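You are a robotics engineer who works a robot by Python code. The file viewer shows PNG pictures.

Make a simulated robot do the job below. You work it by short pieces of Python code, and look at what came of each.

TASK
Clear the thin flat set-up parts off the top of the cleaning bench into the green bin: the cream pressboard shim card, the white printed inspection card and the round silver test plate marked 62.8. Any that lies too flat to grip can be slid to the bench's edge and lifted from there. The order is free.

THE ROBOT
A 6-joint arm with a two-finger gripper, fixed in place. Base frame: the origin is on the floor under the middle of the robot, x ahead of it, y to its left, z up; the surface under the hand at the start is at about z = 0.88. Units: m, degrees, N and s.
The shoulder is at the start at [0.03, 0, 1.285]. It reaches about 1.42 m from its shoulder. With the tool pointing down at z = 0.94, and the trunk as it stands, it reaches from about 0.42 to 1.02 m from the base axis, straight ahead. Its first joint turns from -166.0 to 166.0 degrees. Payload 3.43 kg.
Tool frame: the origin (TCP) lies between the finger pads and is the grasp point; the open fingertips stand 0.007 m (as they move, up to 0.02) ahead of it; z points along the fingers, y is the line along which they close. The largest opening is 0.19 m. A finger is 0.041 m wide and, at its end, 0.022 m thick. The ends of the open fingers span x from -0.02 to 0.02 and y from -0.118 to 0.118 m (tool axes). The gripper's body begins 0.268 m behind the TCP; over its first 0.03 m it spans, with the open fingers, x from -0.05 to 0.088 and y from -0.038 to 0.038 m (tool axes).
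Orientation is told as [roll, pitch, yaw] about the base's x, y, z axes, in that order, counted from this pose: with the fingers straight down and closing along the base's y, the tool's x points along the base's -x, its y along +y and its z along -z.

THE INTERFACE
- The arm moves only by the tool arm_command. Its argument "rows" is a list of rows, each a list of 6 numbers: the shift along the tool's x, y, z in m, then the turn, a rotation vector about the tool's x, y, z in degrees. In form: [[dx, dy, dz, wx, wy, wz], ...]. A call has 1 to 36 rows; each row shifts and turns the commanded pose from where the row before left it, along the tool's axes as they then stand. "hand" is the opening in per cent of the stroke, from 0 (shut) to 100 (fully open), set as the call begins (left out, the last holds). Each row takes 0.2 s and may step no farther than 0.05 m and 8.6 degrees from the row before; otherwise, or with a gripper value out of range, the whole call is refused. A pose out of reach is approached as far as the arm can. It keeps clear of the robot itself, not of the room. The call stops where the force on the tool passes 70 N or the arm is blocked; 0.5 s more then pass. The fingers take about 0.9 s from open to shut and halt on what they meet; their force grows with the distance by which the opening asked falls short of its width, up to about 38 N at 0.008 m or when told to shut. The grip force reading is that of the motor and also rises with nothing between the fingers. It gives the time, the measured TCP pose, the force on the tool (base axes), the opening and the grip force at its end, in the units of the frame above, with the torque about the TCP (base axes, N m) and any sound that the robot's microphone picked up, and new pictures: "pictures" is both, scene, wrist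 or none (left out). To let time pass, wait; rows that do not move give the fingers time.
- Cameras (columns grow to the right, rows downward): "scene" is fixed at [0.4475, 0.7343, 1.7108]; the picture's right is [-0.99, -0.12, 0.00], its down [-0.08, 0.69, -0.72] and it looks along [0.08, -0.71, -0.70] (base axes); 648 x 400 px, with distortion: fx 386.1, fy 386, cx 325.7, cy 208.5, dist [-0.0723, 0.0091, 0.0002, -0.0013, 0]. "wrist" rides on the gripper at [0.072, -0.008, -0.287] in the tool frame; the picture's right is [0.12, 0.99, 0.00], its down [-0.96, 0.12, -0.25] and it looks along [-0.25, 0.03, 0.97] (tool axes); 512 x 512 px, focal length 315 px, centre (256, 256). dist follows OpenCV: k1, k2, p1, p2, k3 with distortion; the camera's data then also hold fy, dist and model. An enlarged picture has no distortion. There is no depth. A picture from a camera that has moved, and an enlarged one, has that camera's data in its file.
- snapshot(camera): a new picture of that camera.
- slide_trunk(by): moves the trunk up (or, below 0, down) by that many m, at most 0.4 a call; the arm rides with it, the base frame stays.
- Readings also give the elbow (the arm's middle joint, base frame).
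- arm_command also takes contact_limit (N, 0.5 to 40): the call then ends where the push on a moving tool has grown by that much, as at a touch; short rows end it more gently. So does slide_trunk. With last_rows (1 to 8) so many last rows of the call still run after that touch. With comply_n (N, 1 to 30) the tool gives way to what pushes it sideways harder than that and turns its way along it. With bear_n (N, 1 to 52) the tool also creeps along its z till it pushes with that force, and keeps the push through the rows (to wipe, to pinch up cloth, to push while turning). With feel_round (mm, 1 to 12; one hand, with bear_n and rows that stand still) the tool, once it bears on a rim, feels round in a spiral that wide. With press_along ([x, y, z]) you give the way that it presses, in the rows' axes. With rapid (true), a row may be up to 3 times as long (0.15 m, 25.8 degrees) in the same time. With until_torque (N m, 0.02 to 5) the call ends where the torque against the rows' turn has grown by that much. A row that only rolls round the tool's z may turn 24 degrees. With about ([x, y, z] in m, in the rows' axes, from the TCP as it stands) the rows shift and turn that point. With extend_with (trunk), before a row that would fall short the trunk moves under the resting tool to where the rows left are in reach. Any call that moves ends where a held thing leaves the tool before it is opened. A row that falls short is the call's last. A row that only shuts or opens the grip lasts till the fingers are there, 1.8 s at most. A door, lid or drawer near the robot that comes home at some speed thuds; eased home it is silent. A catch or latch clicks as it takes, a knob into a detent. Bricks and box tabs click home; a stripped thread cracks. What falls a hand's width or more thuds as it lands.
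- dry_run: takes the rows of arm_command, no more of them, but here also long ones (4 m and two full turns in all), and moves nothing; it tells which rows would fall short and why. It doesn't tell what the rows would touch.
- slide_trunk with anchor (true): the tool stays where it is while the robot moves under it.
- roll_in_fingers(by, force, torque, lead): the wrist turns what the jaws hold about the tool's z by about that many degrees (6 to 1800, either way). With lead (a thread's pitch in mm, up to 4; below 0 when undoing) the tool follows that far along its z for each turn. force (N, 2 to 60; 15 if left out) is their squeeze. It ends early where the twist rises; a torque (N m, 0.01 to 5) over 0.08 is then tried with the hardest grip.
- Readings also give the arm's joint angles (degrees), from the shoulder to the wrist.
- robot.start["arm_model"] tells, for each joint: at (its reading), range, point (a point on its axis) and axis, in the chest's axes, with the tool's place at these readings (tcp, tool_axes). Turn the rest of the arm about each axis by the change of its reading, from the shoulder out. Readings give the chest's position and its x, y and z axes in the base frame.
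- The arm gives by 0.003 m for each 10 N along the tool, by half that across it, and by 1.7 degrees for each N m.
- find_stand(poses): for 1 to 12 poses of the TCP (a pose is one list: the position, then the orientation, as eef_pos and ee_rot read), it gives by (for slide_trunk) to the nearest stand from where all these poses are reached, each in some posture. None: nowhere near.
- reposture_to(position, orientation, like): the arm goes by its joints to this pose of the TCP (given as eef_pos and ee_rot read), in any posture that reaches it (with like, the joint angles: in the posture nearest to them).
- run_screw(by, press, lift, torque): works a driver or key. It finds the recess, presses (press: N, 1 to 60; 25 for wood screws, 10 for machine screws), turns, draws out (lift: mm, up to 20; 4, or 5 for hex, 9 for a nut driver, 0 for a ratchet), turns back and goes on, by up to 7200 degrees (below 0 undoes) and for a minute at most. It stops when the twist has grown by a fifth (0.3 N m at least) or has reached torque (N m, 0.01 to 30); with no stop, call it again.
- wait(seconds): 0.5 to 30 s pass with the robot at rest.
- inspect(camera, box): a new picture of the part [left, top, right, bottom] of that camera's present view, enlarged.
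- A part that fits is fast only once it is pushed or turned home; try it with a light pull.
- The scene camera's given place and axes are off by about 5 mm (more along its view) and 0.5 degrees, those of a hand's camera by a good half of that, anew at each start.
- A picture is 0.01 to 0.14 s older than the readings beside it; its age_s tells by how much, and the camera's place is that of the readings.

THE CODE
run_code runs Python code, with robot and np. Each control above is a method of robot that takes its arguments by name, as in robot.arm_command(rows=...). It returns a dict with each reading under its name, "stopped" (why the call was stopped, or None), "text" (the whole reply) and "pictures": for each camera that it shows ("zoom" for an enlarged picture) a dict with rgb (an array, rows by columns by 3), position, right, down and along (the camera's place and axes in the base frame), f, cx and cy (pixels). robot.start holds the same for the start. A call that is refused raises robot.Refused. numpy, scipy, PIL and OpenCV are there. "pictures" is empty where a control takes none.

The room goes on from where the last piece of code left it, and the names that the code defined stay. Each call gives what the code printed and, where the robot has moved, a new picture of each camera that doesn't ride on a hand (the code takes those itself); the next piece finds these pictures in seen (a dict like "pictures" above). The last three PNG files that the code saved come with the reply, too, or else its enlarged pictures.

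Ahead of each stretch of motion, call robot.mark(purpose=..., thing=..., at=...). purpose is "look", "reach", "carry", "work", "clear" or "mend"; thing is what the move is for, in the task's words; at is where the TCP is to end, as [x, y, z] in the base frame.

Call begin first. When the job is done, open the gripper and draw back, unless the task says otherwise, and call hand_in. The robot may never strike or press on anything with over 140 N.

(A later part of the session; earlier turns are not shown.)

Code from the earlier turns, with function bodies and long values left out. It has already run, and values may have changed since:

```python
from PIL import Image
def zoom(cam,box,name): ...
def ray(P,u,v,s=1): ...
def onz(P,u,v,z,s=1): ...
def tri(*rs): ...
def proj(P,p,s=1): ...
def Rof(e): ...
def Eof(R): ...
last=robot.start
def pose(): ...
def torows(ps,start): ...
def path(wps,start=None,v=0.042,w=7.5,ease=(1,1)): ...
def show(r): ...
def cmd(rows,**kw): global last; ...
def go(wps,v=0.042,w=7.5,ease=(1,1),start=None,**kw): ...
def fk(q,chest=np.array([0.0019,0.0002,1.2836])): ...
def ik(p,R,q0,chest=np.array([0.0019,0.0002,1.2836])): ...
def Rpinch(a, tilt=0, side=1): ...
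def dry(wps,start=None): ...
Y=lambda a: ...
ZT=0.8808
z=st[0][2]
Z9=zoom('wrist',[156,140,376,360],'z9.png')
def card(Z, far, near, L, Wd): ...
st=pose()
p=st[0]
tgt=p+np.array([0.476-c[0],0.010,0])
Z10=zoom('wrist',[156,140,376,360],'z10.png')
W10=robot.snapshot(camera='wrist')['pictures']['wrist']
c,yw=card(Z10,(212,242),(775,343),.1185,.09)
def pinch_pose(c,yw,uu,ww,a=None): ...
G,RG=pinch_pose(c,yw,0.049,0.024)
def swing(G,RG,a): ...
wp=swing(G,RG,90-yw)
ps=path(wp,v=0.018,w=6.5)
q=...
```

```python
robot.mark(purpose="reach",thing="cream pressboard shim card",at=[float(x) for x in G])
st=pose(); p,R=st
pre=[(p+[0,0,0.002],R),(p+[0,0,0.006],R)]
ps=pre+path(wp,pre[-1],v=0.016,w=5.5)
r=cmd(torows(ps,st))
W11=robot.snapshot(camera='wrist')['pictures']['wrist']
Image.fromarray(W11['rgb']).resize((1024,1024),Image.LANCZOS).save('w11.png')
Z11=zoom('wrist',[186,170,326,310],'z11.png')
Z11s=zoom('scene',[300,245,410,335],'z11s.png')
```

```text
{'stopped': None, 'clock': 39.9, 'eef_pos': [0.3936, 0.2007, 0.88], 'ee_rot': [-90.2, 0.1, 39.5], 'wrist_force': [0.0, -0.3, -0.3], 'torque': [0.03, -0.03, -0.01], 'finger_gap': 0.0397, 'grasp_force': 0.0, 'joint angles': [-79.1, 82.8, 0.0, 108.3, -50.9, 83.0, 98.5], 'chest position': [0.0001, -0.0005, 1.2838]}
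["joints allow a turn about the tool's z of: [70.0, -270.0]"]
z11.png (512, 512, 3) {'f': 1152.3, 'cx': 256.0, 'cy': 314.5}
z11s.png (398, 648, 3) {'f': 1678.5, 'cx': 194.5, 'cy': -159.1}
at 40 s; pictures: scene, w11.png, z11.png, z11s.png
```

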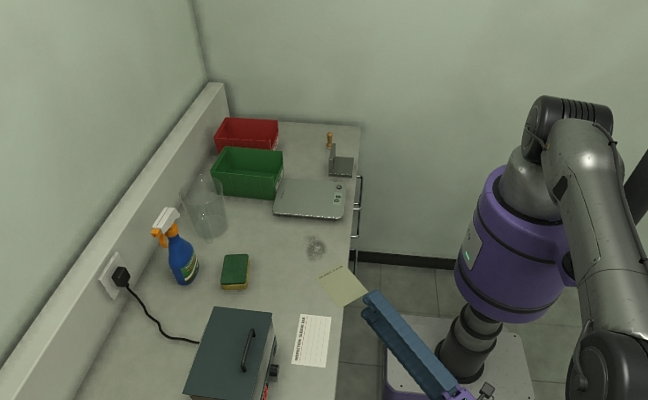

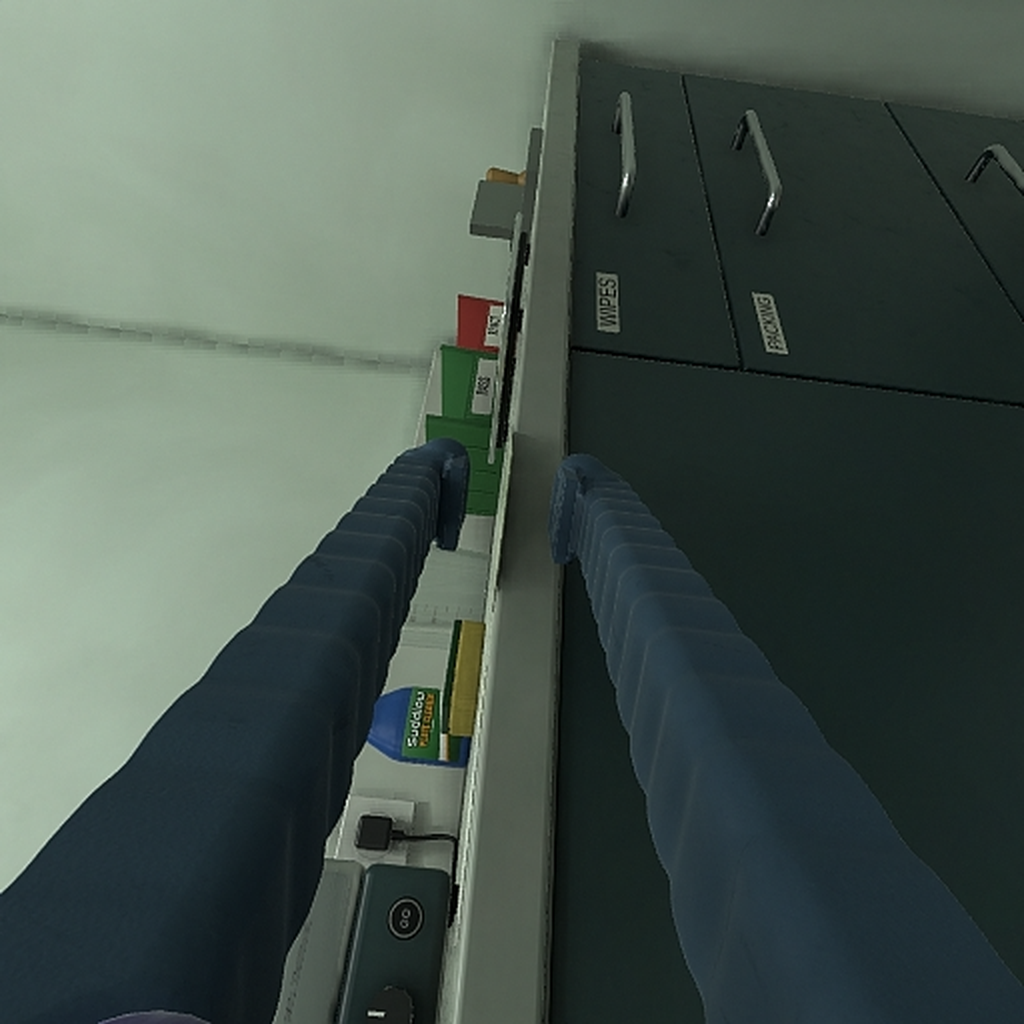

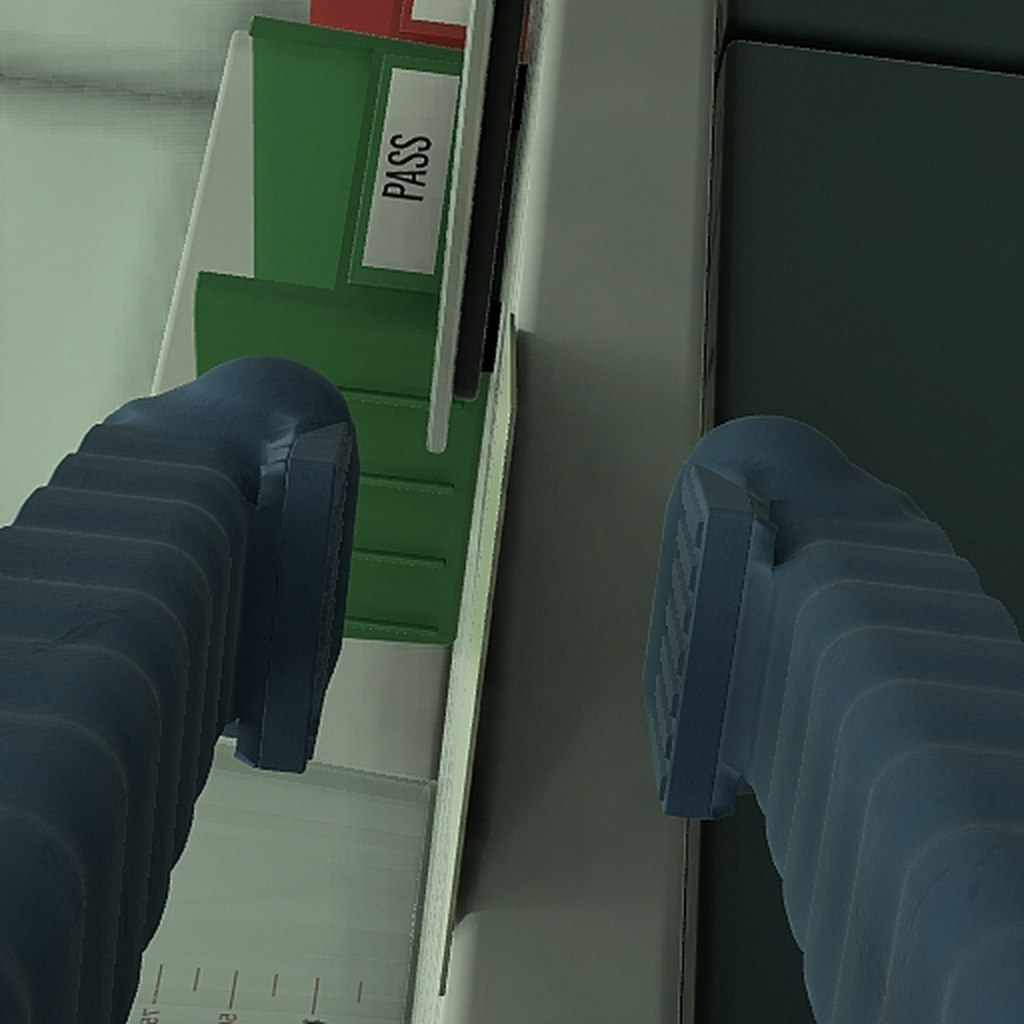

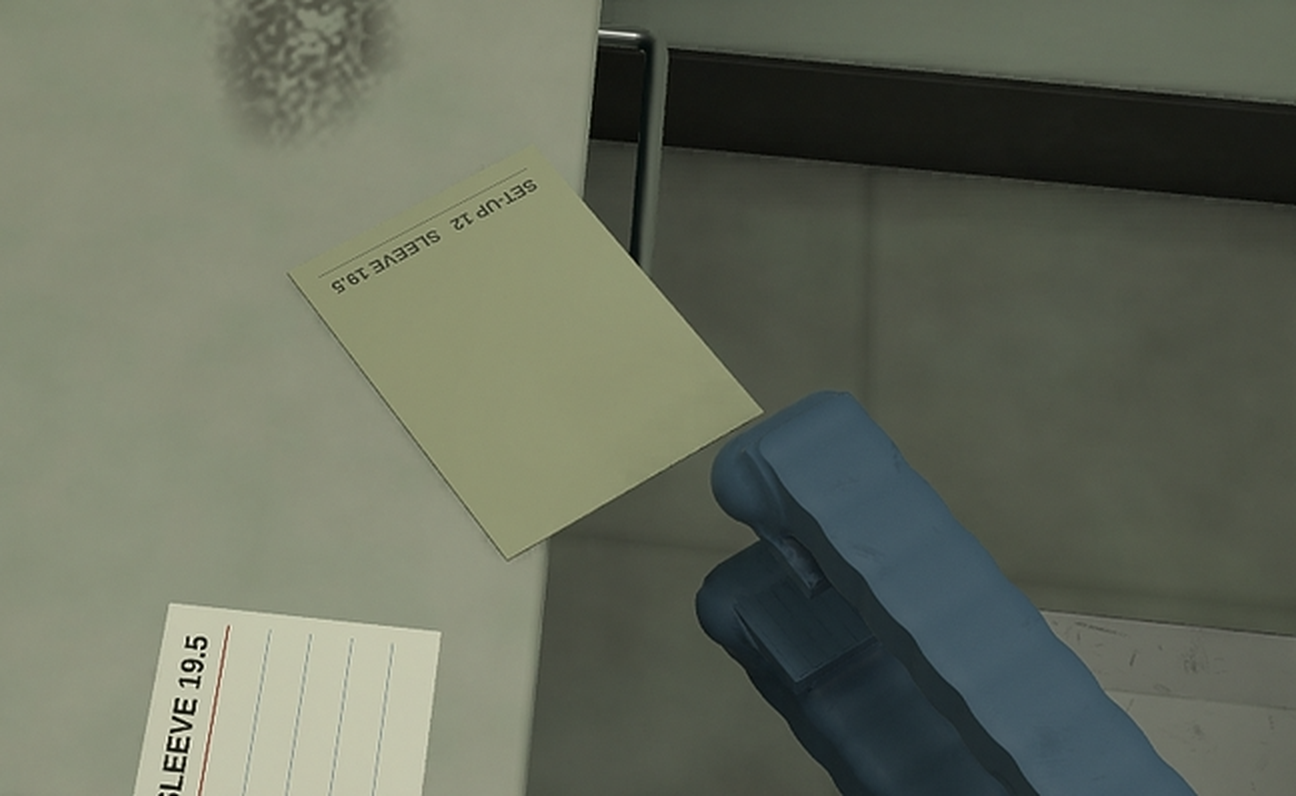

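```python
fx=onz(Z11s,696,605,.851,2); ex=onz(Z11s,548,545,.88,2); print(fx,ex,'finger reach',fx[0]-pose()[0][0])
print([onz(Z11s,*c,.88,2) for c in [(764,411),(508,560),(288,272)]])
G2=G.copy(); G2[0]=min(G[0],ex[0]-(fx[0]-pose()[0][0])-0.006); G2[1]=G[1]-0.002; G2[2]=0.882; print(G2)
r=go([(G2,RG)],v=0.014)
Z12=zoom('wrist',[186,170,326,310],'z12.png')
Z12s=zoom('scene',[300,245,410,335],'z12s.png')
```

```text
[0.4191 0.2195 0.851 ] [0.4624 0.2228 0.88  ] finger reach 0.025514995323119516
[array([0.4037, 0.1713, 0.88  ]), array([0.4731, 0.2288, 0.88  ]), array([0.5479, 0.1387, 0.88  ])]
[0.4285 0.1597 0.882 ]
{'stopped': None, 'clock': 41.5, 'eef_pos': [0.4291, 0.1623, 0.8822], 'ee_rot': [-90.2, 0.1, 39.5], 'wrist_force': [0.0, 0.6, 0.1], 'torque': [0.01, -0.01, 0.02], 'finger_gap': 0.0397, 'grasp_force': 0.0, 'joint angles': [-74.4, 83.1, 0.0, 112.3, -56.1, 81.3, 102.7], 'chest position': [-0.0, -0.0004, 1.2838]}
["joints allow a turn about the tool's z of: [70.0, -270.0]"]
z12.png (512, 512, 3) {'f': 1152.3, 'cx': 256.0, 'cy': 314.5}
z12s.png (398, 648, 3) {'f': 1678.5, 'cx': 194.5, 'cy': -159.1}
at 41 s; pictures: scene, z12.png, z12s.png
```

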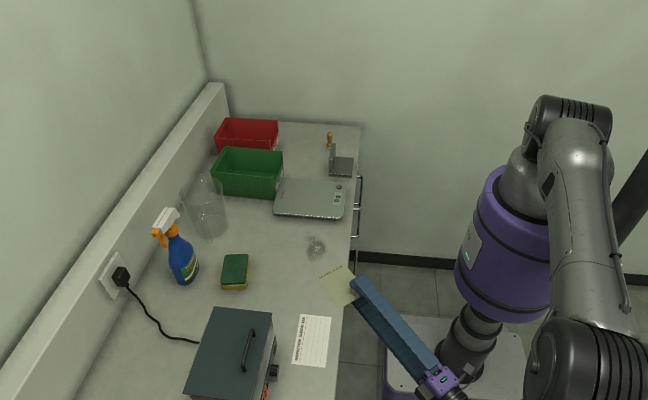

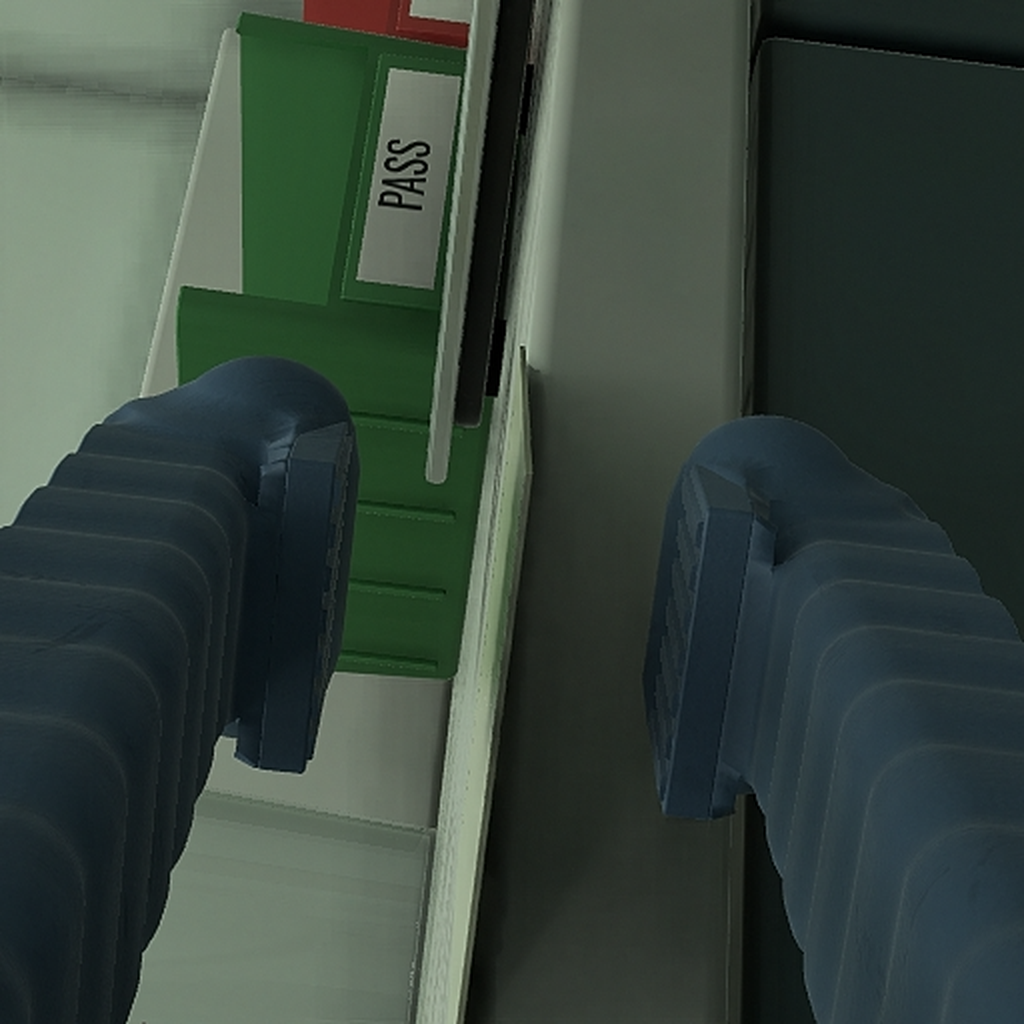

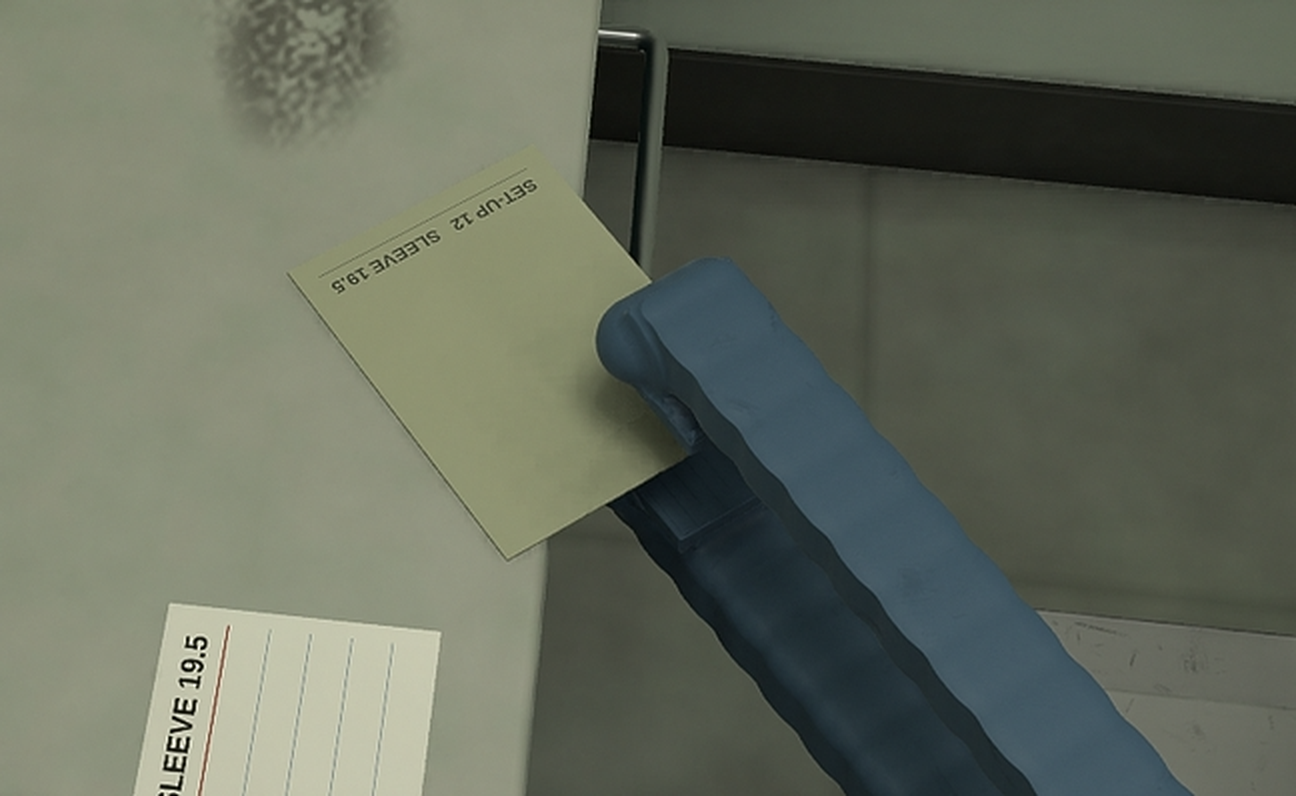

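```python
r=cmd([[0]*6],hand=0)
Z13=zoom('wrist',[186,170,326,310],'z13.png')
Z13s=zoom('scene',[300,245,410,335],'z13s.png')
def carry_wp(a,P,RP,hd,t):
    p,R=pose()
    return [(p+[-0.002,0.002,0.035],R),(np.array([0.50,0.5*p[1]-0.01,1.02]),Rpinch(a-3,22,-1)),(np.array([0.63,-0.10,1.10]),Rpinch(36,52,-1)),(np.array([0.74,-0.225,1.11]),Rpinch(12,90-t,-1)),(P-RP[:,2]*0.08,RP)]
t=17;hd=2.9
RP=Rpinch(hd,90-t,-1); P=np.array([0.848,-0.222,0.897])-0.108*RP[:,2]+0.024*RP[:,0]; print(P)
wp=carry_wp(50.4,P,RP,hd,t); ps=path(wp,v=0.036,w=6); print(len(ps))
q=np.array(last['joint angles'])
for pp,RR in ps:
    q,e=ik(pp,RR,q); print(pp,q.round(0),'far corners',pp+RR@[.021,0,.108],pp+RR@[-.069,0,.108])
print(robot.dry_run(rows=torows(ps,pose()))['text'])
```

```text
{'stopped': None, 'clock': 42.2, 'eef_pos': [0.4294, 0.1624, 0.8798], 'ee_rot': [-90.1, 0.1, 39.5], 'wrist_force': [0.0, -0.4, 0.5], 'torque': [0.01, 0.02, -0.02], 'finger_gap': 0.0007, 'grasp_force': 32.4, 'joint angles': [-74.3, 83.1, 0.0, 112.3, -56.1, 81.4, 102.6], 'chest position': [0.0002, -0.0005, 1.2838]}
['mean force: [-0.06, -0.26, 0.1]', "joints allow a turn about the tool's z of: [70.0, -270.0]"]
z13.png (512, 512, 3) {'f': 1152.3, 'cx': 256.0, 'cy': 314.5}
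z13s.png (398, 648, 3) {'f': 1678.5, 'cx': 194.5, 'cy': -159.1}
[ 0.8153 -0.2444  1.0003]
21
[0.428  0.1639 0.8939] [-75.  82.   0. 113. -56.  81. 102.] far corners [0.4805 0.0672 0.8942] [0.5499 0.1245 0.894 ]
[0.4279 0.1638 0.9224] [-75.  78.   0. 117. -56.  80. 102.] far corners [0.4806 0.0673 0.9202] [0.5499 0.1248 0.92  ]
[0.4385 0.1502 0.9531] [-73.  71.  -0. 124. -60.  75. 103.] far corners [0.4921 0.0549 0.9406] [0.5606 0.1133 0.9403]
[0.4552 0.1289 0.9764] [-70.  65.  -0. 131. -65.  71. 104.] far corners [0.5089 0.0352 0.9553] [0.5768 0.0944 0.955 ]
[0.4737 0.1052 0.9958] [-66.  60.   0. 136. -70.  68. 105.] far corners [0.5271 0.0135 0.9668] [0.5943 0.0734 0.9665]
[0.4928 0.0806 1.0134] [-62.  54.   0. 141. -77.  66. 106.] far corners [ 0.5455 -0.0086  0.9763] [0.612  0.0521 0.9762]
[0.5118 0.0557 1.0307] [-56.  48.   0. 146. -84.  63. 105.] far corners [ 0.5641 -0.0297  0.9852] [0.6292 0.0325 0.9848]
[0.5309 0.0302 1.047 ] [-49.  41.   0. 149. -92.  60. 102.] far corners [ 0.5827 -0.051   0.9938] [0.6458 0.0132 0.9929]
[0.5502 0.0041 1.0619] [-42.  35.   0. 151. -99.  57.  97.] far corners [ 0.601  -0.0726  1.0016] [ 0.6622 -0.0066  1.0005]
[ 0.57   -0.0225  1.0753] [ -33.   29.    0.  152. -106.   52.   90.] far corners [ 0.6193 -0.0945  1.0082] [ 0.6784 -0.0267  1.0071]
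[ 0.5904 -0.0496  1.0867] [ -24.   23.    0.  150. -110.   44.   81.] far corners [ 0.6375 -0.1165  1.0131] [ 0.6946 -0.0469  1.0121]
[ 0.6116 -0.077   1.0955] [ -15.   19.    0.  147. -112.   35.   70.] far corners [ 0.6559 -0.1383  1.0155] [ 0.7108 -0.0669  1.015 ]
[ 0.6334 -0.1042  1.1005] [  -6.   17.    0.  143. -110.   25.   57.] far corners [ 0.6747 -0.1593  1.0147] [ 0.7266 -0.0858  1.0145]
[ 0.6531 -0.1304  1.1035] [   1.   16.    0.  138. -104.   17.   40.] far corners [ 0.6929 -0.18    1.0137] [ 0.739  -0.1026  1.0125]
[ 0.6724 -0.1573  1.106 ] [  8.  17.   0. 133. -78.  10.   3.] far corners [ 0.71   -0.2012  1.0124] [ 0.7498 -0.1205  1.0108]
[ 0.6921 -0.1828  1.1081] [ 12.  19.   0. 126. -27.  11. -56.] far corners [ 0.7269 -0.2212  1.011 ] [ 0.7602 -0.1376  1.0093]
[ 0.713  -0.2052  1.1094] [ 16.  22.   0. 119.  -4.  18. -86.] far corners [ 0.7443 -0.2383  1.0093] [ 0.7709 -0.1523  1.0081]
[ 0.736  -0.2227  1.11  ] [ 18.  25.   0. 111.   4.  27. -99.] far corners [ 0.7632 -0.2506  1.0071] [ 0.783  -0.1629  1.0069]
[ 0.7646 -0.2356  1.0986] [  20.   29.    0.  106.    7.   29. -108.] far corners [ 0.7932 -0.2605  0.9954] [ 0.8049 -0.1712  0.9954]
[ 0.7827 -0.241   1.0841] [  20.   31.    0.  103.    9.   30. -113.] far corners [ 0.8126 -0.2644  0.9808] [ 0.8195 -0.1746  0.9808]
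[ 0.7919 -0.2432  1.0768] [  20.   32.    0.  102.   10.   30. -116.] far corners [ 0.8224 -0.2658  0.9735] [ 0.8269 -0.1759  0.9735]
would fall short: row 8, 9, 10, 11, 12, 13, 14, 15, 16, 17, 18, 19, 20 (row 8: joint 3 at its end (1 is at the shoulder); short by 0.025 m and 4.0 degrees; another posture of the arm reaches the last pose; with extend_with the robot looks for a place from which the rows are in reach)
at 42 s; pictures: scene, z13.png, z13s.png
```

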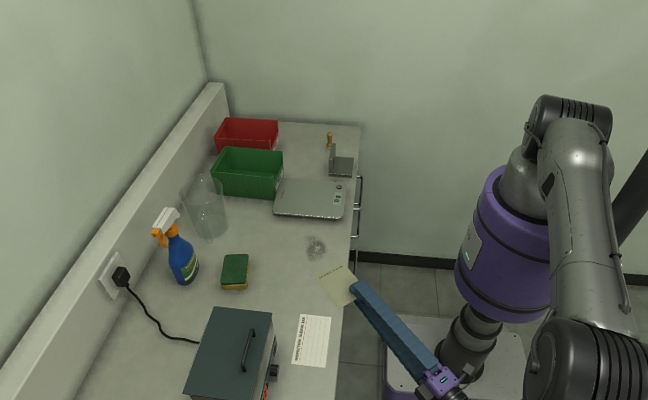

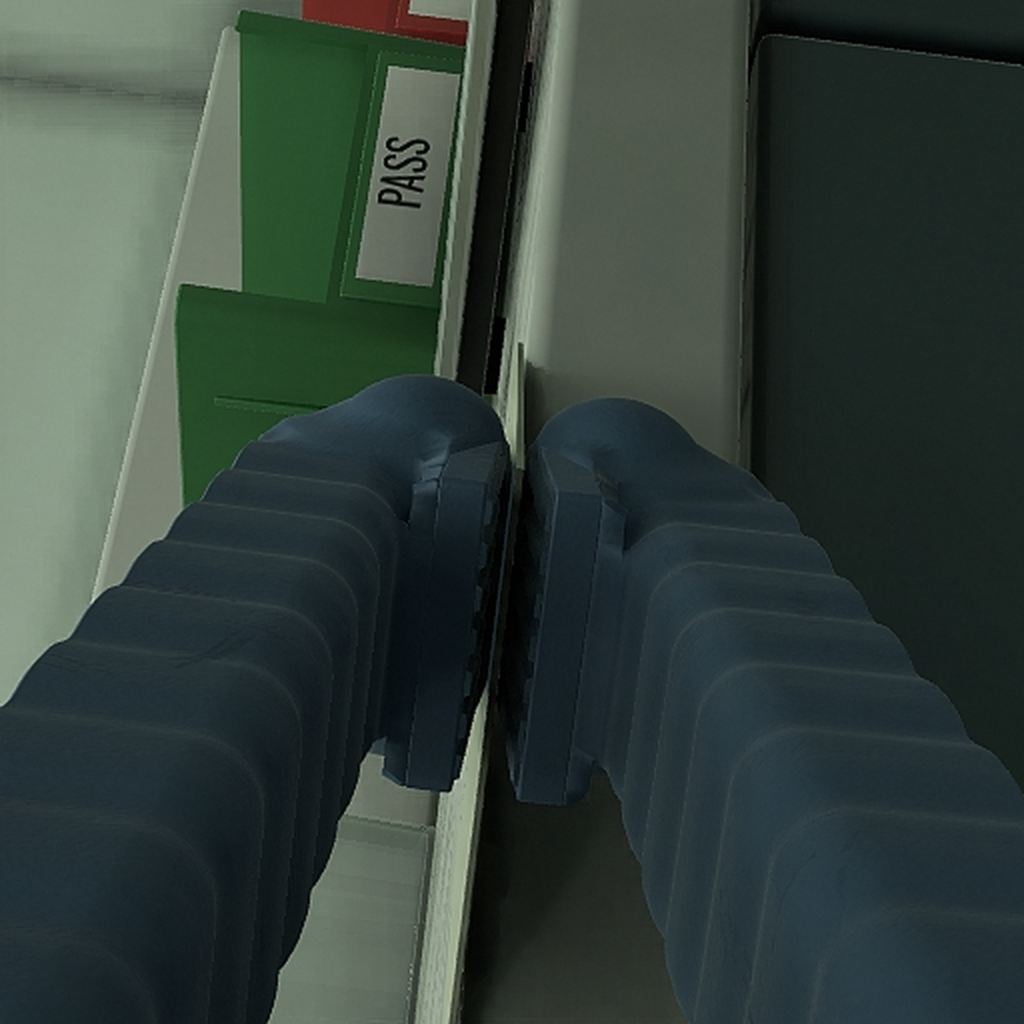

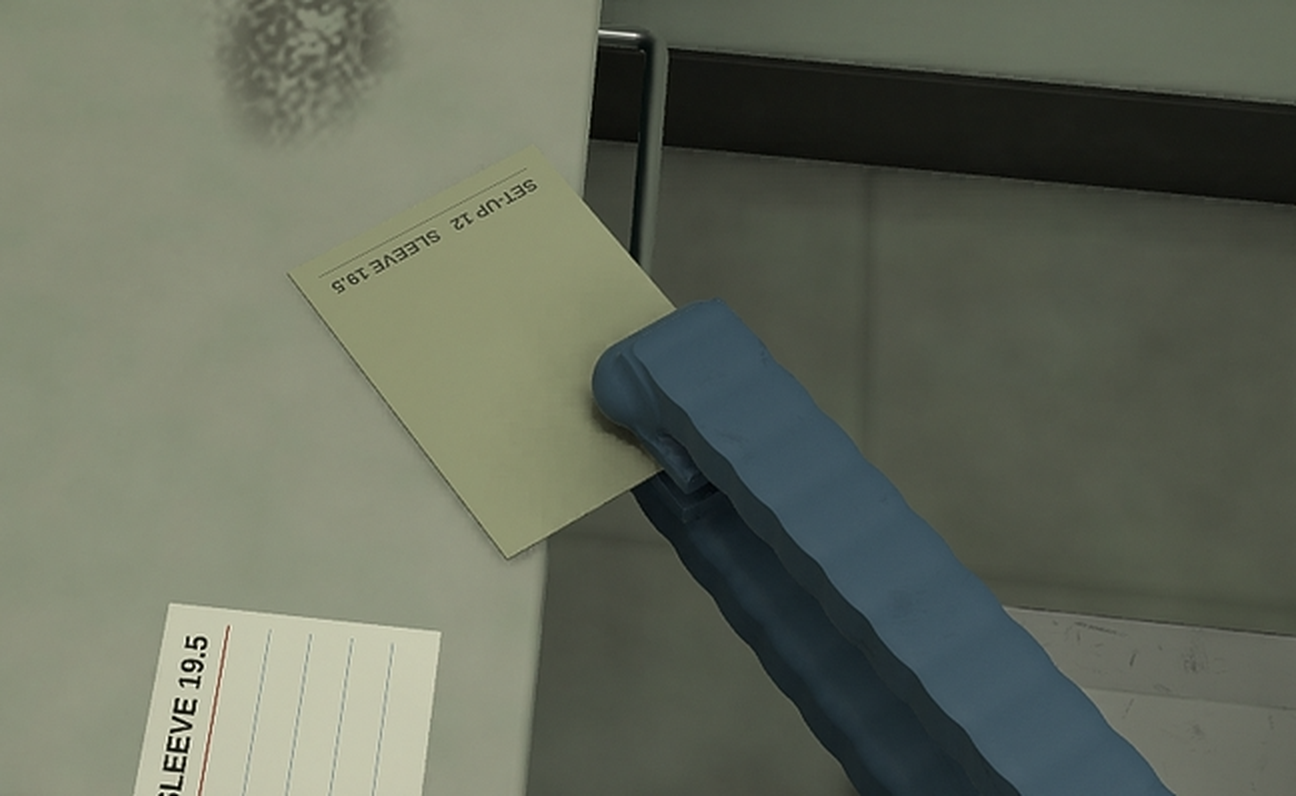

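```python
def carry_wp(a,P,RP,t,h=0):
    p,R=pose()
    return [(p+[-0.001,0.001,0.03],R),(np.array([0.515,p[1]-0.02,1.02+h]),Rpinch(a,32,-1)),(np.array([0.65,-0.01,1.10+h]),Rpinch(42,66,-1)),(np.array([0.745,-0.19,1.118+h]),Rpinch(15,90-t,-1)),(P-RP[:,2]*0.095,RP)]
wp=carry_wp(50.4,P,RP,t); ps=path(wp,v=0.033,w=5.5); print(len(ps))
q=np.array(last['joint angles'])
for pp,RR in ps:
    q,e=ik(pp,RR,q); print(pp,q.round(0),'far corners',pp+RR@[.021,0,.108],pp+RR@[-.069,0,.108])
print(robot.dry_run(rows=torows(ps,pose()))['text'])
```

```text
24
[0.4286 0.163  0.8929] [-75.  82.   0. 113. -56.  81. 102.] far corners [0.4811 0.0663 0.8932] [0.5506 0.1235 0.893 ]
[0.4288 0.1633 0.9171] [-75.  78.   0. 116. -56.  80. 102.] far corners [0.4813 0.0667 0.9143] [0.5507 0.1239 0.9142]
[0.4354 0.1621 0.9403] [-73.  72.   0. 121. -58.  76. 101.] far corners [0.4874 0.0661 0.9272] [0.5568 0.1234 0.9271]
[0.4485 0.1596 0.9609] [-71.  65.   0. 126. -61.  72. 100.] far corners [0.4994 0.0649 0.9376] [0.5688 0.1222 0.9375]
[0.4659 0.1559 0.9794] [-68.  59.   0. 129. -64.  68.  98.] far corners [0.5152 0.0633 0.9461] [0.5845 0.1206 0.946 ]
[0.4855 0.1512 0.9961] [-64.  53.   0. 132. -67.  65.  94.] far corners [0.5324 0.0614 0.9532] [0.6018 0.1188 0.9531]
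[0.505  0.1457 1.0117] [-60.  47.   0. 133. -69.  61.  90.] far corners [0.549  0.0595 0.9594] [0.6184 0.1169 0.9594]
[0.5231 0.1386 1.0268] [-56.  41.   0. 135. -71.  57.  85.] far corners [0.5645 0.0568 0.966 ] [0.6332 0.1149 0.9657]
[0.5433 0.1238 1.0425] [-50.  35.   0. 136. -74.  52.  79.] far corners [0.5823 0.0473 0.9737] [0.6497 0.1069 0.973 ]
[0.5643 0.1031 1.0571] [-44.  30.   0. 137. -76.  47.  71.] far corners [0.6003 0.032  0.9812] [0.6664 0.0931 0.9803]
[0.5842 0.08   1.0696] [-37.  26.   0. 137. -76.  42.  62.] far corners [0.6171 0.0143 0.9877] [0.6819 0.0767 0.9868]
[0.6034 0.0556 1.0804] [-30.  22.   0. 135. -73.  37.  50.] far corners [ 0.6329 -0.0048  0.9933] [0.6964 0.0589 0.9924]
[0.6221 0.0301 1.0897] [-23.  20.   0. 133. -66.  32.  36.] far corners [ 0.6477 -0.0246  0.9977] [0.7101 0.0404 0.997 ]
[0.6405 0.0038 1.0971] [-15.  19.   0. 129. -55.  28.  16.] far corners [ 0.6618 -0.0447  1.0006] [0.7227 0.0215 1.0004]
[ 0.6585 -0.0232  1.1023] [ -9.  19.   0. 126. -44.  26.  -2.] far corners [ 0.6779 -0.0671  1.0033] [0.7356 0.0021 1.0031]
[ 0.6744 -0.0518  1.1067] [ -5.  19.   0. 125. -38.  24. -17.] far corners [ 0.6953 -0.0931  1.0069] [ 0.7475 -0.0197  1.0064]
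[ 0.6888 -0.0811  1.1105] [  0.  19.   0. 123. -30.  23. -33.] far corners [ 0.711  -0.1199  1.01  ] [ 0.7576 -0.0429  1.0093]
[ 0.7027 -0.1108  1.1137] [  5.  20.   0. 120. -21.  23. -50.] far corners [ 0.7259 -0.147   1.0124] [ 0.7667 -0.0668  1.0118]
[ 0.7169 -0.1404  1.1161] [  9.  21.   0. 117. -12.  24. -66.] far corners [ 0.741  -0.1739  1.0141] [ 0.7757 -0.0909  1.0136]
[ 0.7323 -0.1695  1.1176] [ 12.  23.   0. 113.  -4.  26. -80.] far corners [ 0.757  -0.2001  1.0149] [ 0.7853 -0.1147  1.0146]
[ 0.7498 -0.1969  1.1174] [ 16.  25.   0. 109.   1.  29. -93.] far corners [ 0.7755 -0.2247  1.0141] [ 0.7966 -0.1372  1.0141]
[ 0.7685 -0.2211  1.1067] [  18.   28.    0.  105.    6.   30. -105.] far corners [ 0.7968 -0.2463  1.0035] [ 0.8095 -0.1572  1.0035]
[ 0.7811 -0.2358  1.0964] [  20.   30.    0.  103.    9.   31. -112.] far corners [ 0.8109 -0.2592  0.9931] [ 0.8182 -0.1695  0.9931]
[ 0.7875 -0.243   1.0911] [  20.   31.    0.  102.   10.   31. -115.] far corners [ 0.818  -0.2655  0.9878] [ 0.8225 -0.1757  0.9878]
every row is in reach
at 42 s; pictures: scene
```

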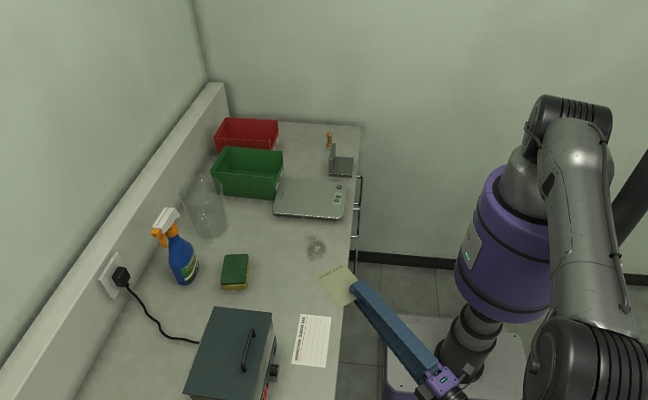

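```python
robot.mark(purpose="carry",thing="cream pressboard shim card",at=[float(x) for x in P])
r=cmd(torows(ps,pose()))
W14=robot.snapshot(camera='wrist')['pictures']['wrist']
Image.fromarray(W14['rgb']).resize((1024,1024),Image.LANCZOS).save('w14.png')
Z14s=zoom('scene',[190,95,310,205],'z14s.png')
```

```text
{'stopped': None, 'clock': 47.7, 'eef_pos': [0.7902, -0.2443, 1.0899], 'ee_rot': [-17.0, -0.3, 87.3], 'wrist_force': [0.4, -0.1, -1.1], 'torque': [-0.04, 0.0, 0.01], 'finger_gap': 0.0007, 'grasp_force': 31.6, 'joint angles': [20.6, 31.4, 0.0, 101.3, 10.4, 31.6, -116.1], 'chest position': [0.0006, -0.0007, 1.2838]}
["joints allow a turn about the tool's z of: [290.0, -50.0]"]
z14s.png (398, 648, 3) {'f': 1375.0, 'cx': 596.8, 'cy': 410.0}
at 48 s; pictures: scene, w14.png, z14s.png
```

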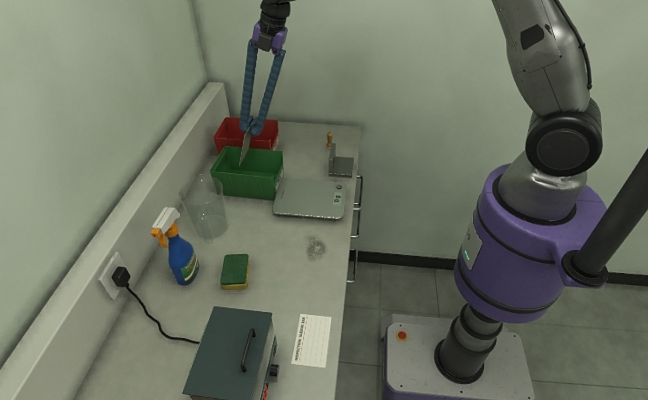

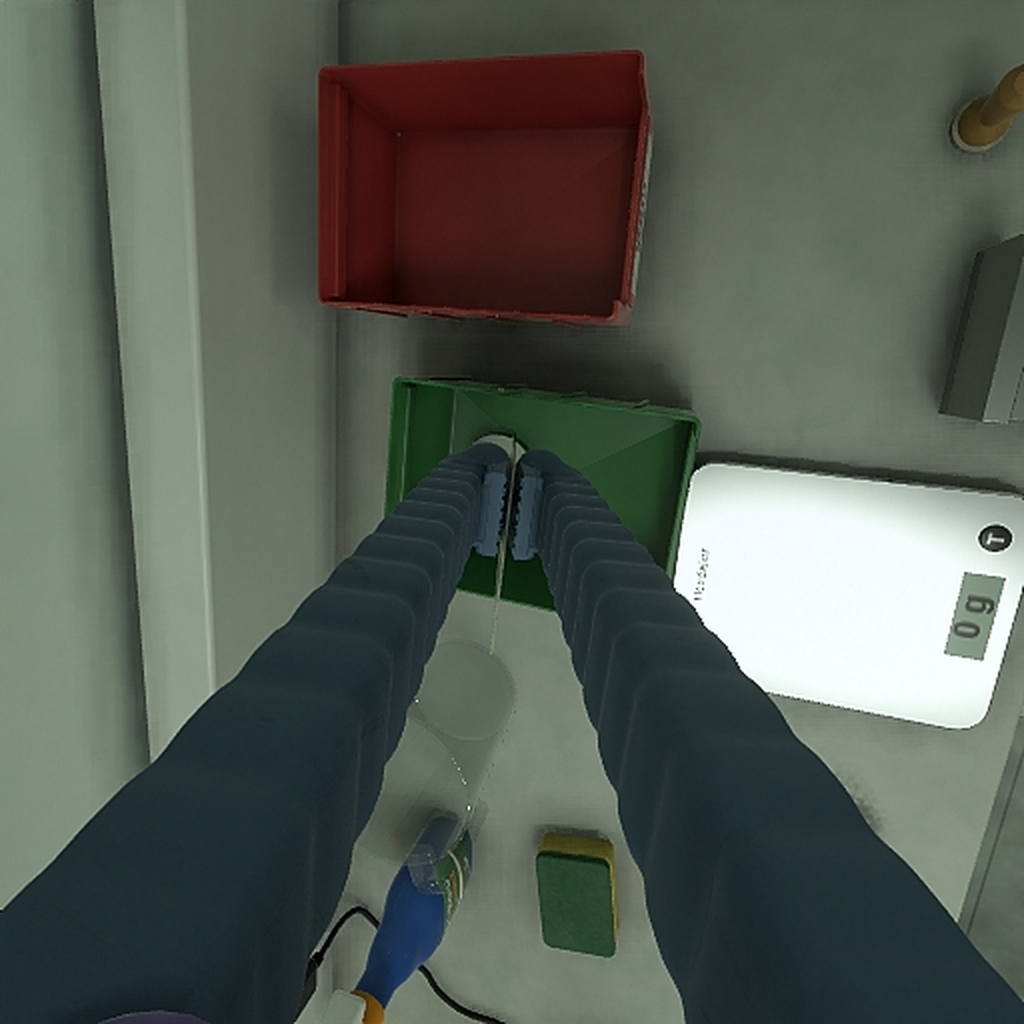

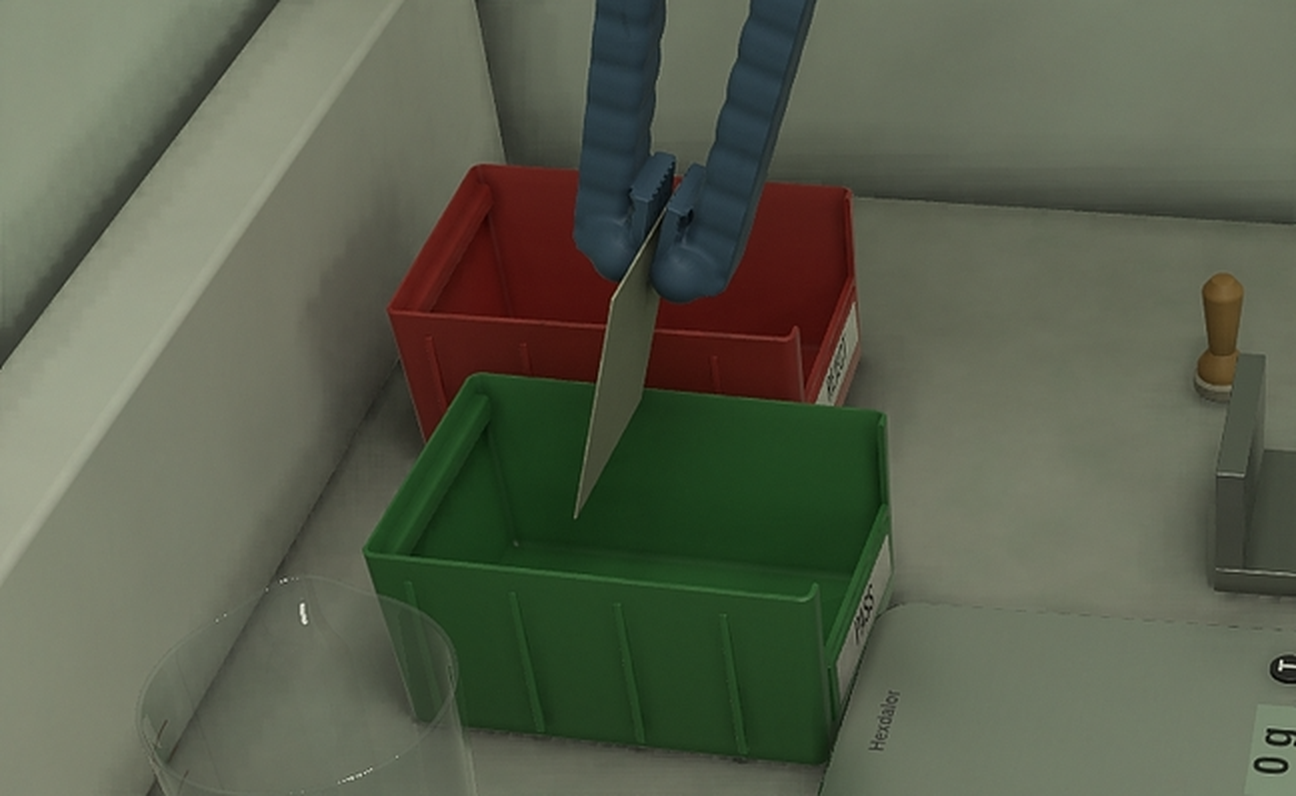

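```python
print('rim',onz(W14,394,377,.98,2),onz(W14,701,417,.98,2),onz(W14,500,601,.98,2),'plate -y edge',onz(W14,497,435,.894,2))
p,R=pose(); print('card corner predicted',proj(Z14s,p+R@[-.069,0,.108],2),proj(Z14s,p+R@[-.069,0,-.01],2),' seen (576,518),(611,299)', 'rim pred',proj(Z14s,[.711,-.1455,.98],2),'seen (818,600)')
r=go([(P+[0,0.001,0.001],RP)],v=0.022)
Z15=zoom('wrist',[156,140,396,380],'z15.png')
Z15s=zoom('scene',[190,115,310,205],'z15s.png')
```

```text
rim [ 0.9078 -0.2961  0.98  ] [ 0.7095 -0.2887  0.98  ] [ 0.8233 -0.1526  0.98  ] plate -y edge [ 0.8609 -0.2542  0.894 ]
card corner predicted [569.1591 497.2773] [607.8084 279.734 ]  seen (576,518),(611,299) rim pred [815.1447 574.1984] seen (818,600)
{'stopped': None, 'clock': 49.3, 'eef_pos': [0.8146, -0.2419, 1.0013], 'ee_rot': [-17.1, 0.0, 87.4], 'wrist_force': [1.3, -0.7, -0.1], 'torque': [-0.01, 0.0, -0.01], 'finger_gap': 0.0007, 'grasp_force': 32.4, 'joint angles': [19.7, 38.8, 0.0, 101.3, 12.3, 24.0, -117.7], 'chest position': [0.0008, -0.0009, 1.2838]}
["joints allow a turn about the tool's z of: [290.0, -50.0]"]
z15.png (512, 512, 3) {'f': 672.1, 'cx': 213.3, 'cy': 247.5}
z15s.png (398, 648, 3) {'f': 1683.6, 'cx': 657.5, 'cy': 412.8}
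at 49 s; pictures: scene, z15.png, z15s.png
```

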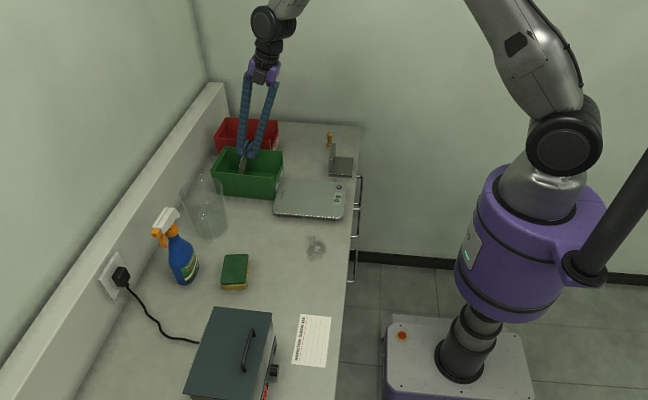

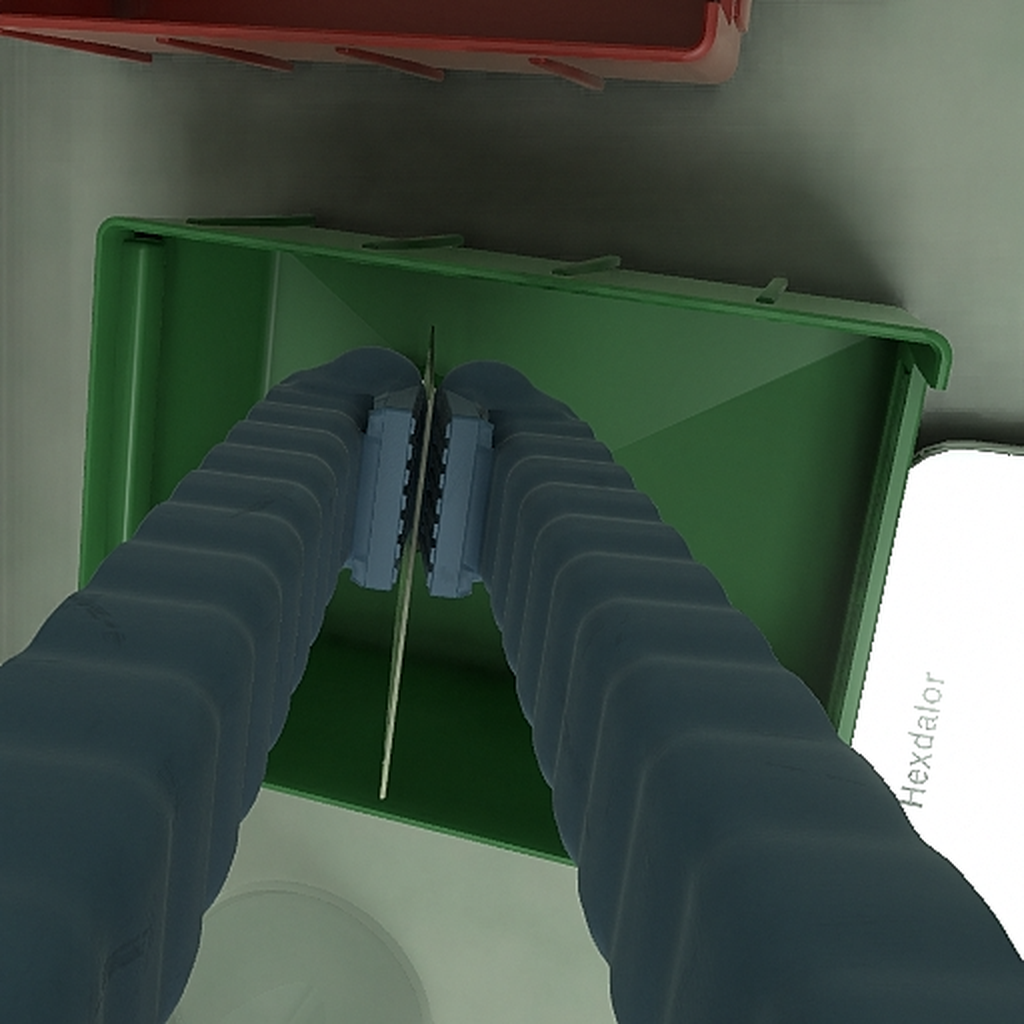

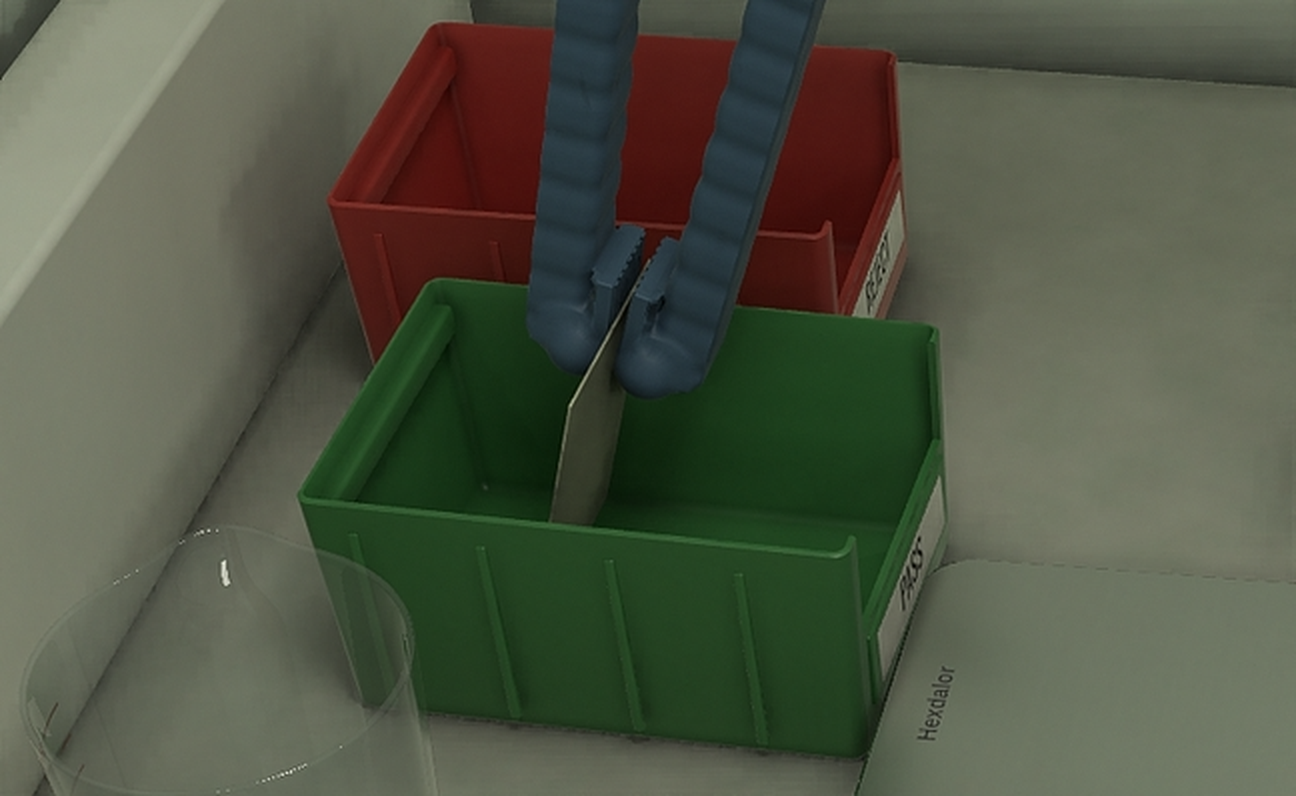

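```python
robot.mark(purpose="clear",thing="cream pressboard shim card",at=[0.752,-0.232,1.006])
st=pose()
r=cmd([[0]*6]*2+torows(path([((0.78,-0.238,0.998),RP),((0.752,-0.232,1.006),RP)],st,v=0.014),st),hand=9)
Z16=zoom('wrist',[116,140,356,380],'z16.png')
Z16s=zoom('scene',[190,115,310,205],'z16s.png')
```

```text
{'stopped': None, 'clock': 51.8, 'eef_pos': [0.7522, -0.2314, 1.0054], 'ee_rot': [-16.9, 0.2, 86.7], 'wrist_force': [1.3, 0.4, -0.1], 'torque': [-0.02, 0.03, -0.03], 'finger_gap': 0.0168, 'grasp_force': 0.2, 'joint angles': [20.5, 34.2, 0.0, 110.7, 14.6, 19.5, -120.5], 'chest position': [0.0006, -0.0009, 1.2838]}
["joints allow a turn about the tool's z of: [290.0, -50.0]"]
z16.png (512, 512, 3) {'f': 672.1, 'cx': 298.7, 'cy': 247.5}
z16s.png (398, 648, 3) {'f': 1683.6, 'cx': 657.5, 'cy': 412.8}
at 52 s; pictures: scene, z16.png, z16s.png
```

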